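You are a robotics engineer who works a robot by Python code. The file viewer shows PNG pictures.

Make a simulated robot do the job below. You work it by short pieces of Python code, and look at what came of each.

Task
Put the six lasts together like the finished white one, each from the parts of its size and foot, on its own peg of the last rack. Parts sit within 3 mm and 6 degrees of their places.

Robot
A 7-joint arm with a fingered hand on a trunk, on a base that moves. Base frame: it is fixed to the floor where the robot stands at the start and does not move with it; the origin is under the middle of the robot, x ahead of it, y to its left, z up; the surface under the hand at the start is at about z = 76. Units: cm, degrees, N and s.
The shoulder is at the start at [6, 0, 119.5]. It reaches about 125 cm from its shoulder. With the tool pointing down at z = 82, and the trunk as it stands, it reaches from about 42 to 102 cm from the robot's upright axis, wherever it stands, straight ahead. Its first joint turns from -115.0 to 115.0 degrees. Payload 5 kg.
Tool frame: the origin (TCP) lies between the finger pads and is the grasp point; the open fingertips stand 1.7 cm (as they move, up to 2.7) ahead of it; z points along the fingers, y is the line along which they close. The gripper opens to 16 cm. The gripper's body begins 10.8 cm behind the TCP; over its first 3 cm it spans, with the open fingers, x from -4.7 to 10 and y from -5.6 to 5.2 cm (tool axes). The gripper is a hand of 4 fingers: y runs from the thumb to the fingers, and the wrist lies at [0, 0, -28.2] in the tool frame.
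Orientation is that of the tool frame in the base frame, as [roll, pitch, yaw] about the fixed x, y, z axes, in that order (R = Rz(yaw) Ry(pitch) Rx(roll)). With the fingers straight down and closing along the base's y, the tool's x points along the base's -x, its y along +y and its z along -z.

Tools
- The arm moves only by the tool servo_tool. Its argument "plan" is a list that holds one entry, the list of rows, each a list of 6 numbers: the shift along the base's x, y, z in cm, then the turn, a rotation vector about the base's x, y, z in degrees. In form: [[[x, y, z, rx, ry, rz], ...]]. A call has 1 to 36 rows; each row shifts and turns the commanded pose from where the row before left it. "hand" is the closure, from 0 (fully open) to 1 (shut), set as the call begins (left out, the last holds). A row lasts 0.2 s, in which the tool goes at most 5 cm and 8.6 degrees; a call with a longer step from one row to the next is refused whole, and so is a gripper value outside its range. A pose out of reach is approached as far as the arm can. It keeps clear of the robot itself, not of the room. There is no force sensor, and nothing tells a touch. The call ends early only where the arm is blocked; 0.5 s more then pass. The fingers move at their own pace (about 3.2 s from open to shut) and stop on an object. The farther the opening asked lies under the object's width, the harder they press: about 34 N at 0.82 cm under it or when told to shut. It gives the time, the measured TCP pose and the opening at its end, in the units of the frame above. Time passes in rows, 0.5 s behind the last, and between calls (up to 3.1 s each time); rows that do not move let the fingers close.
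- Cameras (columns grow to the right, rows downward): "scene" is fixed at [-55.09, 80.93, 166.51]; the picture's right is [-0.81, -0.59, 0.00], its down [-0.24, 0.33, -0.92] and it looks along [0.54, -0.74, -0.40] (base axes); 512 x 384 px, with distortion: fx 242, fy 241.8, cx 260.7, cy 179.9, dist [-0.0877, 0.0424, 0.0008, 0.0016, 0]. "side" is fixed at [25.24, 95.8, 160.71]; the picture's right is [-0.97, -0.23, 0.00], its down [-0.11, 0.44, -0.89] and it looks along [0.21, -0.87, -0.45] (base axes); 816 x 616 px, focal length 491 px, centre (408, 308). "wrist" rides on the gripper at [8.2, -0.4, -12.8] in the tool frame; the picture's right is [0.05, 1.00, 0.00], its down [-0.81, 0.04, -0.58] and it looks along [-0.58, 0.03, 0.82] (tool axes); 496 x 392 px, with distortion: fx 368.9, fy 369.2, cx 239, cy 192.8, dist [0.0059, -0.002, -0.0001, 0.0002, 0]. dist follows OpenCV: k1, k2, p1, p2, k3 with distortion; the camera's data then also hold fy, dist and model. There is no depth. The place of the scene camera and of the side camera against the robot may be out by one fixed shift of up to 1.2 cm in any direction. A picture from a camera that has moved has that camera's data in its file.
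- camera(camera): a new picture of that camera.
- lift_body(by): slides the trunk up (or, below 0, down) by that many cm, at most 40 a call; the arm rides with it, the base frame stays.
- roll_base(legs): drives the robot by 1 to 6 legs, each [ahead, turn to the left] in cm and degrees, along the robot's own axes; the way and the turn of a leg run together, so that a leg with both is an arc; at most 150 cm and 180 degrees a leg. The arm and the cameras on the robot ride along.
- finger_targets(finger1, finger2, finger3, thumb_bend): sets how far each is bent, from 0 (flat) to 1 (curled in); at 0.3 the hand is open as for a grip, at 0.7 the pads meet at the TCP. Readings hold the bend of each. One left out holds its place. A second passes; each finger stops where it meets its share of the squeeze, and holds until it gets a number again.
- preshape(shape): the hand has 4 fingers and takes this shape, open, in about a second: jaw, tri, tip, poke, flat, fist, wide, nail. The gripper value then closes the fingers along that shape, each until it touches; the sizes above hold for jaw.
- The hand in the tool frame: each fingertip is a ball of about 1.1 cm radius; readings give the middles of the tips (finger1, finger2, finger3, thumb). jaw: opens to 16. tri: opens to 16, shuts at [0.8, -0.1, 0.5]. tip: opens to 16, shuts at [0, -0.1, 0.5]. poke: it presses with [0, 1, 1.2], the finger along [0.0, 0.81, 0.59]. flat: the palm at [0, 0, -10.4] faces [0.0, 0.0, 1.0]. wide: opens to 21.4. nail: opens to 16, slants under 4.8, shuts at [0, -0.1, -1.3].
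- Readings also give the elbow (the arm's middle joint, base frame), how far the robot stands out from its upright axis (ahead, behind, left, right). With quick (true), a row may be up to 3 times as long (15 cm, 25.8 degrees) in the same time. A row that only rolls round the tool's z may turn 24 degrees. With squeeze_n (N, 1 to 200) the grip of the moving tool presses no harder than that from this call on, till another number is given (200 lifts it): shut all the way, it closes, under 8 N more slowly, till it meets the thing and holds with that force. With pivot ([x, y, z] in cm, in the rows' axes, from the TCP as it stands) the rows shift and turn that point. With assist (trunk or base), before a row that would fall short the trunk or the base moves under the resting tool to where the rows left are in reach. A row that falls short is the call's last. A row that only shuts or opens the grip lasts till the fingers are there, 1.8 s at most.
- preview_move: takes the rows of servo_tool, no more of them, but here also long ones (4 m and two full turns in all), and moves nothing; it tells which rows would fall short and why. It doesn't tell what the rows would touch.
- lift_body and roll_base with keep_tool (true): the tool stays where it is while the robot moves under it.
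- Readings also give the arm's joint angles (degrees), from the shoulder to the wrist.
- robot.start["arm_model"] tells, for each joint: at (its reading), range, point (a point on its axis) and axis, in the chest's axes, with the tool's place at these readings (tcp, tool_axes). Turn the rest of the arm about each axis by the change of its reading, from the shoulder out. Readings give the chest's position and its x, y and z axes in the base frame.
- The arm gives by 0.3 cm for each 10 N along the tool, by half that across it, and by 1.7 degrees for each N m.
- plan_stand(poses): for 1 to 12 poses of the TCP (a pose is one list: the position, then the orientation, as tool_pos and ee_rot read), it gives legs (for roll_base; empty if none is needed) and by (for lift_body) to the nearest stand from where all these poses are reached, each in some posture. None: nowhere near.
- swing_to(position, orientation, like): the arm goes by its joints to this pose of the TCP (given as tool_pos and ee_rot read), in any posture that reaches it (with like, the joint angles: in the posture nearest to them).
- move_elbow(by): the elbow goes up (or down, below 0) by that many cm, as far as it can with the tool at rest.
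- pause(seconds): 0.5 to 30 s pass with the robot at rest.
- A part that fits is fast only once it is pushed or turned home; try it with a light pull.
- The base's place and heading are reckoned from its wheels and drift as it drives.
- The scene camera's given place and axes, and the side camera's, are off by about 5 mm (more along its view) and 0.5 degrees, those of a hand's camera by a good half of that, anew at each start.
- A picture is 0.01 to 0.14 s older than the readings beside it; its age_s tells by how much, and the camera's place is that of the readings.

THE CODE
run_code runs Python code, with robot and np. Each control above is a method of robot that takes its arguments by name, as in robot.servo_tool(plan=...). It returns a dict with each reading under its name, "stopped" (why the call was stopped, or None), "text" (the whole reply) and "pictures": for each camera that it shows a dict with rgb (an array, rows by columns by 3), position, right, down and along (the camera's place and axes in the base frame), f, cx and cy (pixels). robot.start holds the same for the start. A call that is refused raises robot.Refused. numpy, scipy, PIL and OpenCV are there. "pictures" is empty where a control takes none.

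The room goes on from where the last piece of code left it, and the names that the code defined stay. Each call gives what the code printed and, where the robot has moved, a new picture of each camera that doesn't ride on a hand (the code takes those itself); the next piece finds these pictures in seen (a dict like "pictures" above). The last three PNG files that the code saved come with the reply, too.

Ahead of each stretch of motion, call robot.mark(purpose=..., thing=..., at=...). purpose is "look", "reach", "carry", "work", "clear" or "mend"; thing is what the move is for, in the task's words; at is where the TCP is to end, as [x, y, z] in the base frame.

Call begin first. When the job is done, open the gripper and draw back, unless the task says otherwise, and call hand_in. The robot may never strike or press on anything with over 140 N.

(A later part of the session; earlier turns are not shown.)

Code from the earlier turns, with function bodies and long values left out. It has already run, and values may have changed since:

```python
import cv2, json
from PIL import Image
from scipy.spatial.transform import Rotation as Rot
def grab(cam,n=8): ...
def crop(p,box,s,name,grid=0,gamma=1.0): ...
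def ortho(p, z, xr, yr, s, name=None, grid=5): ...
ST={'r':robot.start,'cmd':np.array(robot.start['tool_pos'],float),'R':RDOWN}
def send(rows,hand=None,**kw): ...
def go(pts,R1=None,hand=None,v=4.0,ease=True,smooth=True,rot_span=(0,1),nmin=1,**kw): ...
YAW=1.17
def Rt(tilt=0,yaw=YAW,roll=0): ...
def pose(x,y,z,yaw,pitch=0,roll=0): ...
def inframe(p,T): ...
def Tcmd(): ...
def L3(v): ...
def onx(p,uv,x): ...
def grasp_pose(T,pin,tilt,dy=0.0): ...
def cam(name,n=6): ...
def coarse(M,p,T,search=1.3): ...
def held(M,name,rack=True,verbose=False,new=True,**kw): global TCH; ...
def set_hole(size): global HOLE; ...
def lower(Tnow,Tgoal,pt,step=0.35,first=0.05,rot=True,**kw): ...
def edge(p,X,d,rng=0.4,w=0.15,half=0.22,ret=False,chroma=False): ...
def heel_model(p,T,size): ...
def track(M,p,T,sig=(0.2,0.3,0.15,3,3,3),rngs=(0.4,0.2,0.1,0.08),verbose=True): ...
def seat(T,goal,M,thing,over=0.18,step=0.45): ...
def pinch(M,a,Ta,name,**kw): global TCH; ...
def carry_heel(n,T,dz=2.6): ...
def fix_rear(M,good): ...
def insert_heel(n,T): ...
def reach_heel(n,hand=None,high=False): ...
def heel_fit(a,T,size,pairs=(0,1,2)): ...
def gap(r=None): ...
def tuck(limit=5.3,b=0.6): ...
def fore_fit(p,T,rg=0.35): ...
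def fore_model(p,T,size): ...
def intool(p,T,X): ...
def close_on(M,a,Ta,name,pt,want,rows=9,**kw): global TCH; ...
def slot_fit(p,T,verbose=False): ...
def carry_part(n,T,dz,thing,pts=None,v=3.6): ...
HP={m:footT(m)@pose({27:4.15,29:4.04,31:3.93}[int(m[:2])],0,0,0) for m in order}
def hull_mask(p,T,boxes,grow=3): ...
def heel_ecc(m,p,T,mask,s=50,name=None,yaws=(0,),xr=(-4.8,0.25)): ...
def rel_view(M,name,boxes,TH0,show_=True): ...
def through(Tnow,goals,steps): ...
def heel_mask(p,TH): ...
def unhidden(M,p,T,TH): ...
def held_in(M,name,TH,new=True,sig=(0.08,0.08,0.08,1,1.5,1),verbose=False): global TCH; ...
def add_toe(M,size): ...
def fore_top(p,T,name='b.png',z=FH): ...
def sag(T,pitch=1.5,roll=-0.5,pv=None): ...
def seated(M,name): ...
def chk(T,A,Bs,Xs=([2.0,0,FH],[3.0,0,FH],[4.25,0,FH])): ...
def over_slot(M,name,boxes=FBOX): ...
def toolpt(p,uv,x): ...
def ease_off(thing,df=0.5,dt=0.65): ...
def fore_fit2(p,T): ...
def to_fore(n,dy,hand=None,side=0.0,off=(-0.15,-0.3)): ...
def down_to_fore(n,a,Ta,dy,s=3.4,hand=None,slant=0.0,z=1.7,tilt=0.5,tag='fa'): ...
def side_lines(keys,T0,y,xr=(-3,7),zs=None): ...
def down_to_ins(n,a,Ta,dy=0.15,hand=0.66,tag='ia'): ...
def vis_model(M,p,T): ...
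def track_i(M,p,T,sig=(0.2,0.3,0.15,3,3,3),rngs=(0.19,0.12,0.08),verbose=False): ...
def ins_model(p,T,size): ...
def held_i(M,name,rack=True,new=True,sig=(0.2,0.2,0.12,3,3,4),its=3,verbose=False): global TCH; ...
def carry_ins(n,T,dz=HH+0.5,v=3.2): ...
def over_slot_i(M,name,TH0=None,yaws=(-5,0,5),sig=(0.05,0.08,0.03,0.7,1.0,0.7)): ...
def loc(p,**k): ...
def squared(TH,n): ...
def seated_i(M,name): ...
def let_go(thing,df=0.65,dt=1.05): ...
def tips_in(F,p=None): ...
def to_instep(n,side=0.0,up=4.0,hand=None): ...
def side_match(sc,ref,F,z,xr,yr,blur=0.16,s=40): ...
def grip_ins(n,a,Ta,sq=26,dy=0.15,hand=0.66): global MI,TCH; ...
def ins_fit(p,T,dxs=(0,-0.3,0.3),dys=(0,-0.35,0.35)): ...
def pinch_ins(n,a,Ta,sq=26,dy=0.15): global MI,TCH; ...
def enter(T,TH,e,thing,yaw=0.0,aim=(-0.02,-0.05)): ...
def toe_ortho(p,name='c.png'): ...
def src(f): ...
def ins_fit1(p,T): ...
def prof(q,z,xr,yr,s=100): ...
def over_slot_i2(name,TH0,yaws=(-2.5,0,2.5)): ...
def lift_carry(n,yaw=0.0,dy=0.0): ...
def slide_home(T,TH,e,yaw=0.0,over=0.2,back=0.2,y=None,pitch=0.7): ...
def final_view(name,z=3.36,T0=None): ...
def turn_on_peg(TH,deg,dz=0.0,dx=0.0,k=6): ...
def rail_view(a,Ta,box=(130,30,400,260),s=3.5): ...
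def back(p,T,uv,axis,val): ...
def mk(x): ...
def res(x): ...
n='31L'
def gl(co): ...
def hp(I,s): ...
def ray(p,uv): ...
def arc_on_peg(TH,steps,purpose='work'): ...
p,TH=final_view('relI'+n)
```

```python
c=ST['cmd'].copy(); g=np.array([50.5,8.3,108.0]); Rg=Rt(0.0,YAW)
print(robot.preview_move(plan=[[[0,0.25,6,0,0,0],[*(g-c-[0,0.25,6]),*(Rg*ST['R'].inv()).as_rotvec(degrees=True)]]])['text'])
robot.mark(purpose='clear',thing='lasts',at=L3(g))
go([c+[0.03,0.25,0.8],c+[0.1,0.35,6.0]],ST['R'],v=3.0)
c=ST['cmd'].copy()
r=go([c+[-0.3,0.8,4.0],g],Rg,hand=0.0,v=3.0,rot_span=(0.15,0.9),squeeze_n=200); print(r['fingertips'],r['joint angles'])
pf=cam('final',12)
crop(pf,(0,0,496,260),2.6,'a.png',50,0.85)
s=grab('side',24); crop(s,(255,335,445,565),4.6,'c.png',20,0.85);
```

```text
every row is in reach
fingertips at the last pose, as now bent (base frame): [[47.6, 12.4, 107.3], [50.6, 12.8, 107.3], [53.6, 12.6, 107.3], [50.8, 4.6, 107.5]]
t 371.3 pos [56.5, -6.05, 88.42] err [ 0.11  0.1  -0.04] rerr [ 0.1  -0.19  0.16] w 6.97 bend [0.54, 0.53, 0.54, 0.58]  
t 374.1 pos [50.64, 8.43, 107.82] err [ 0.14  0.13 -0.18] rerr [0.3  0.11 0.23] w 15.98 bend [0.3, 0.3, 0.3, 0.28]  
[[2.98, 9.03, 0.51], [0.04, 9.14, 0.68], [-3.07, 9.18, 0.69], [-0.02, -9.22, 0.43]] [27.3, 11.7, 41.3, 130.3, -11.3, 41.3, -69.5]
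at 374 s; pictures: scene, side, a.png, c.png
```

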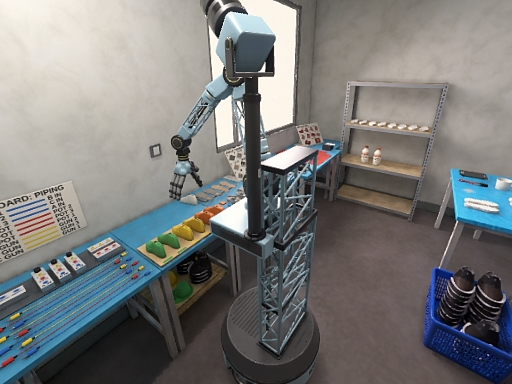

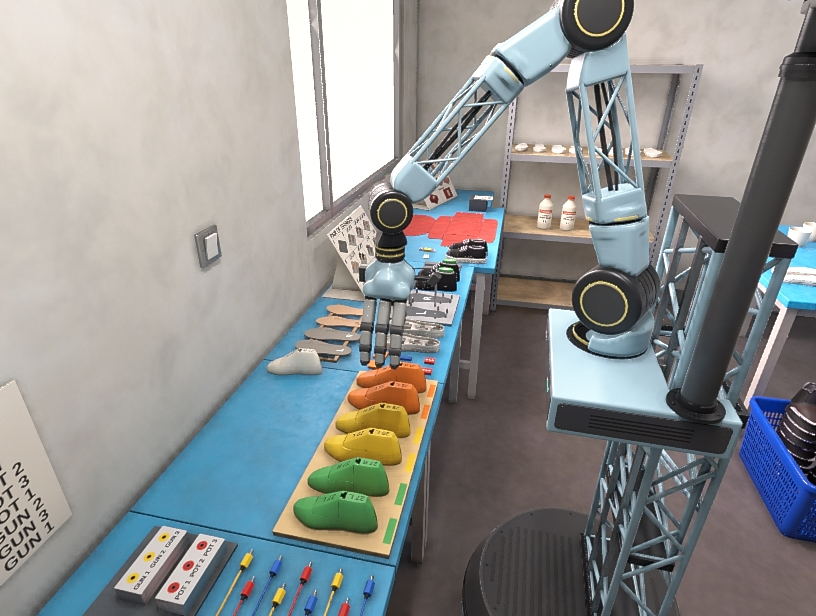

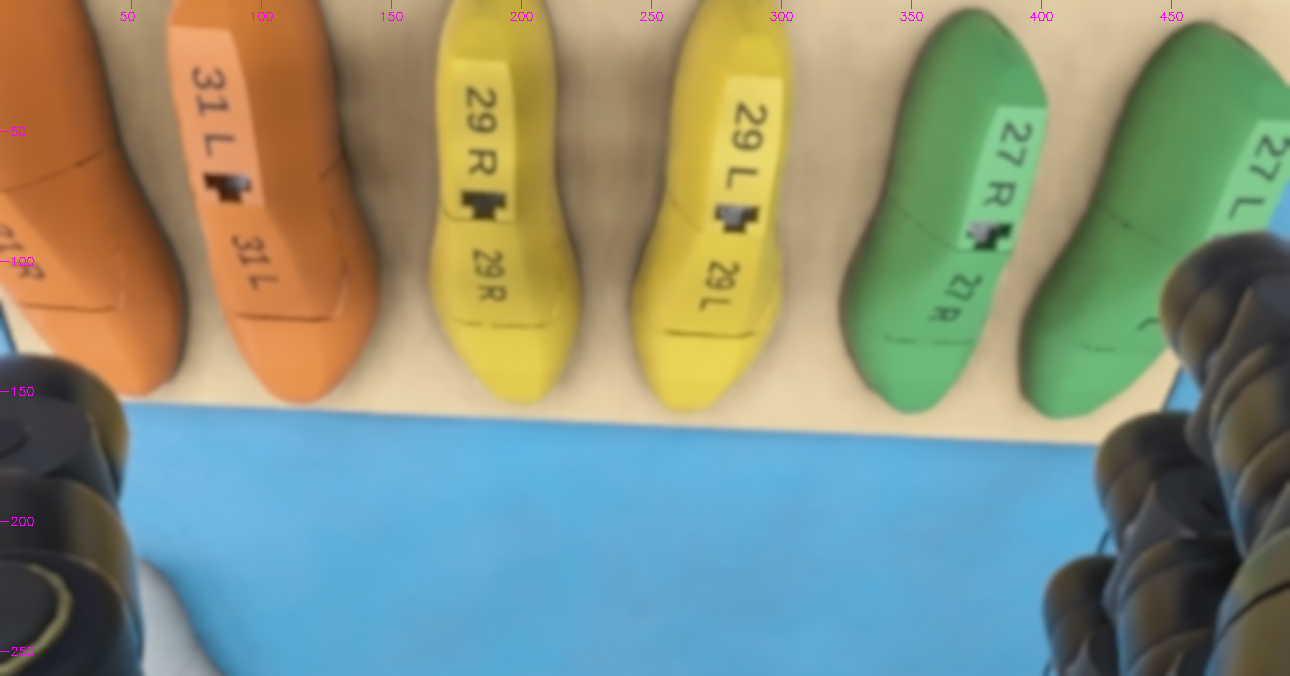

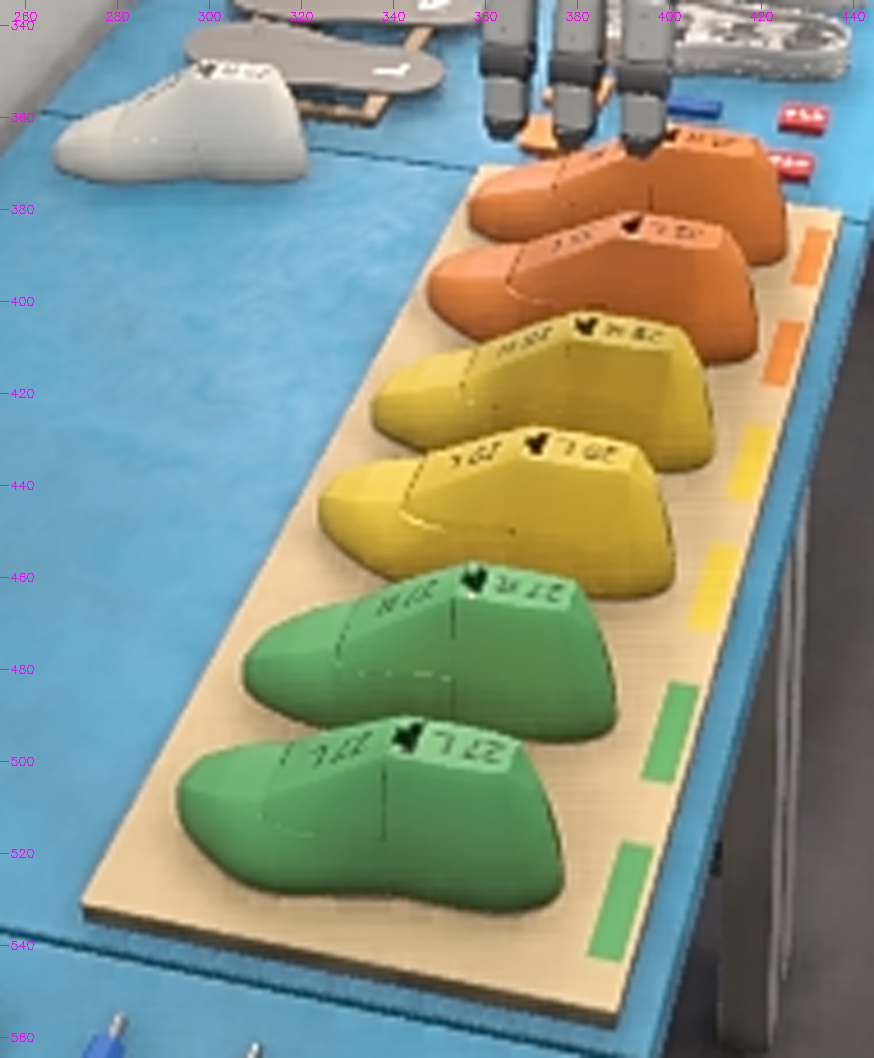

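```python
names=['27L','27R','29L','29R','31L','31R']
Image.fromarray(np.hstack([ortho(inframe(pf,HP[m]),2.3,(-9,12.5),(-4,4),30,None,grid=2) for m in names])).save('a.png')
for m in names[1:5]:
    try: heel_ecc(m,pf,HP[m],np.zeros((392,496),np.uint8),yaws=(-3,0,3),xr=(-4.8,-0.2))
    except Exception as ex_: print(m,ex_)
out=[]
for cm in ('side','scene'):
    s0=np.asarray(robot.start['pictures'][cm]['rgb'],np.float32); s1=np.asarray(grab(cm,8)['rgb'],np.float32)
    d=np.abs(cv2.GaussianBlur(s1,(0,0),0.8)*s0.mean()/s1.mean()-cv2.GaussianBlur(s0,(0,0),0.8)).max(-1)
    im=(0.55*s1+0*s1).astype(np.uint8); im[d>28]=(255,0,255)
    out.append(im)
Image.fromarray(out[0]).resize((1224,924)).save('b.png'); Image.fromarray(out[1]).resize((1024,768)).save('c.png')
```

```text
heel 27R vs nominal [0.18 0.07 0.66] ncc 0.83 area 8.4
heel 29L vs nominal [ 0.09 -0.12 -0.66] ncc 0.90 area 8.4
heel 29R vs nominal [ 0.05 -0.09 -0.18] ncc 0.90 area 8.4
heel 31L vs nominal [-0.    0.06  0.25] ncc 0.88 area 8.4
at 374 s; pictures: a.png, b.png, c.png
```

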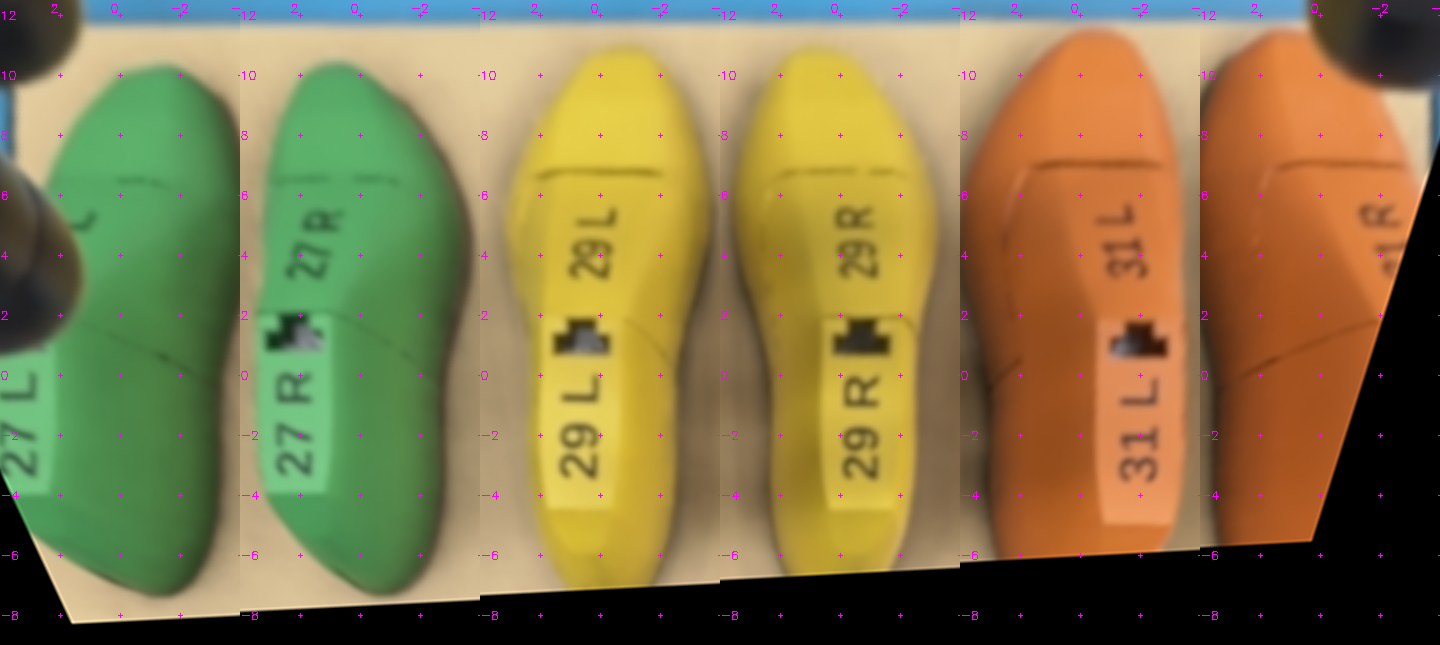

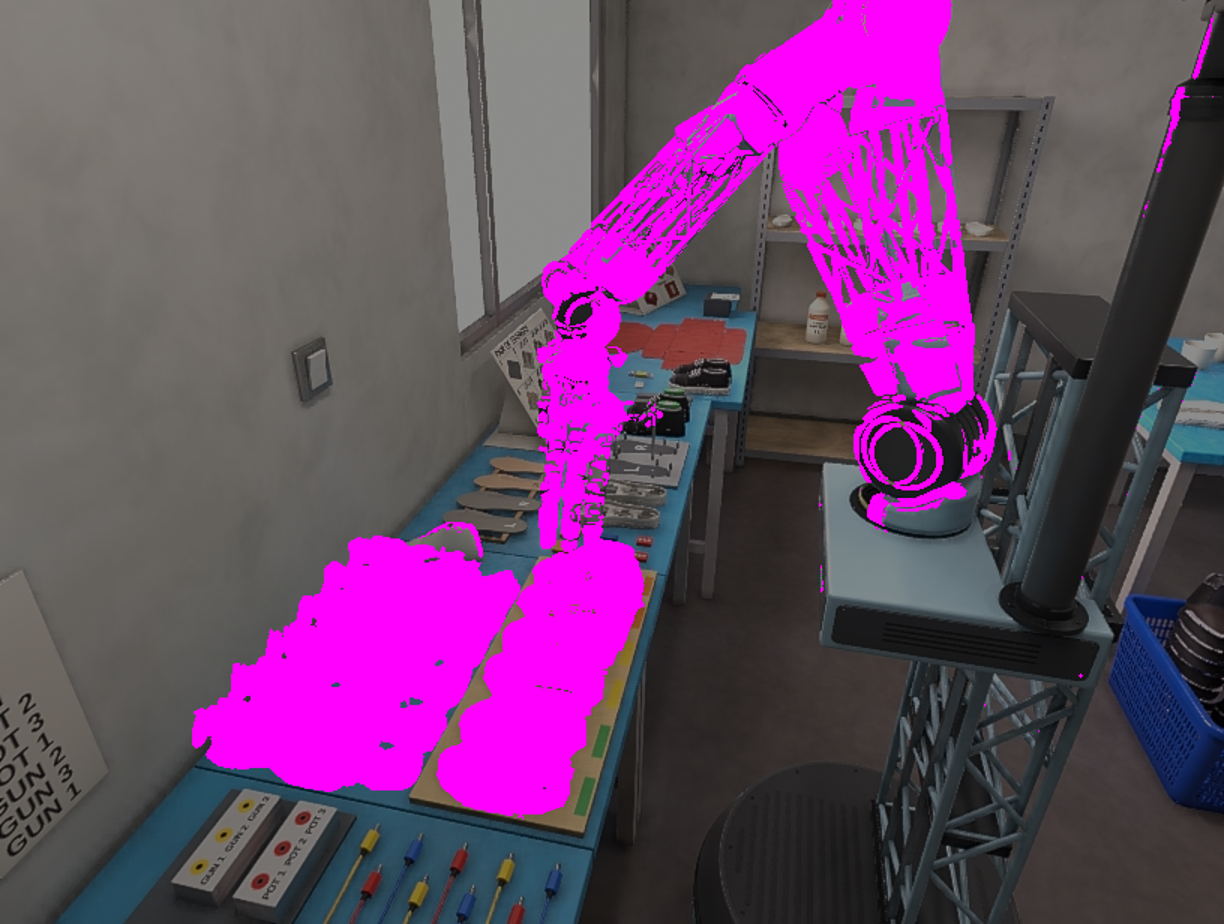

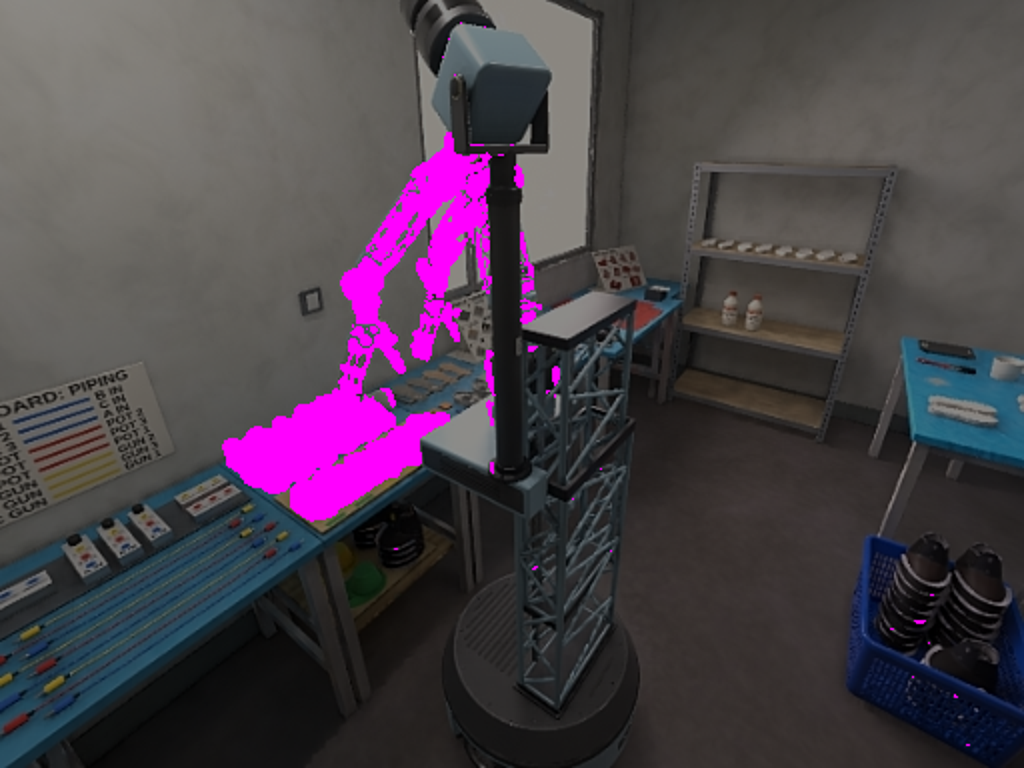

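Request:
hand_in()

```text
Handed in.
```

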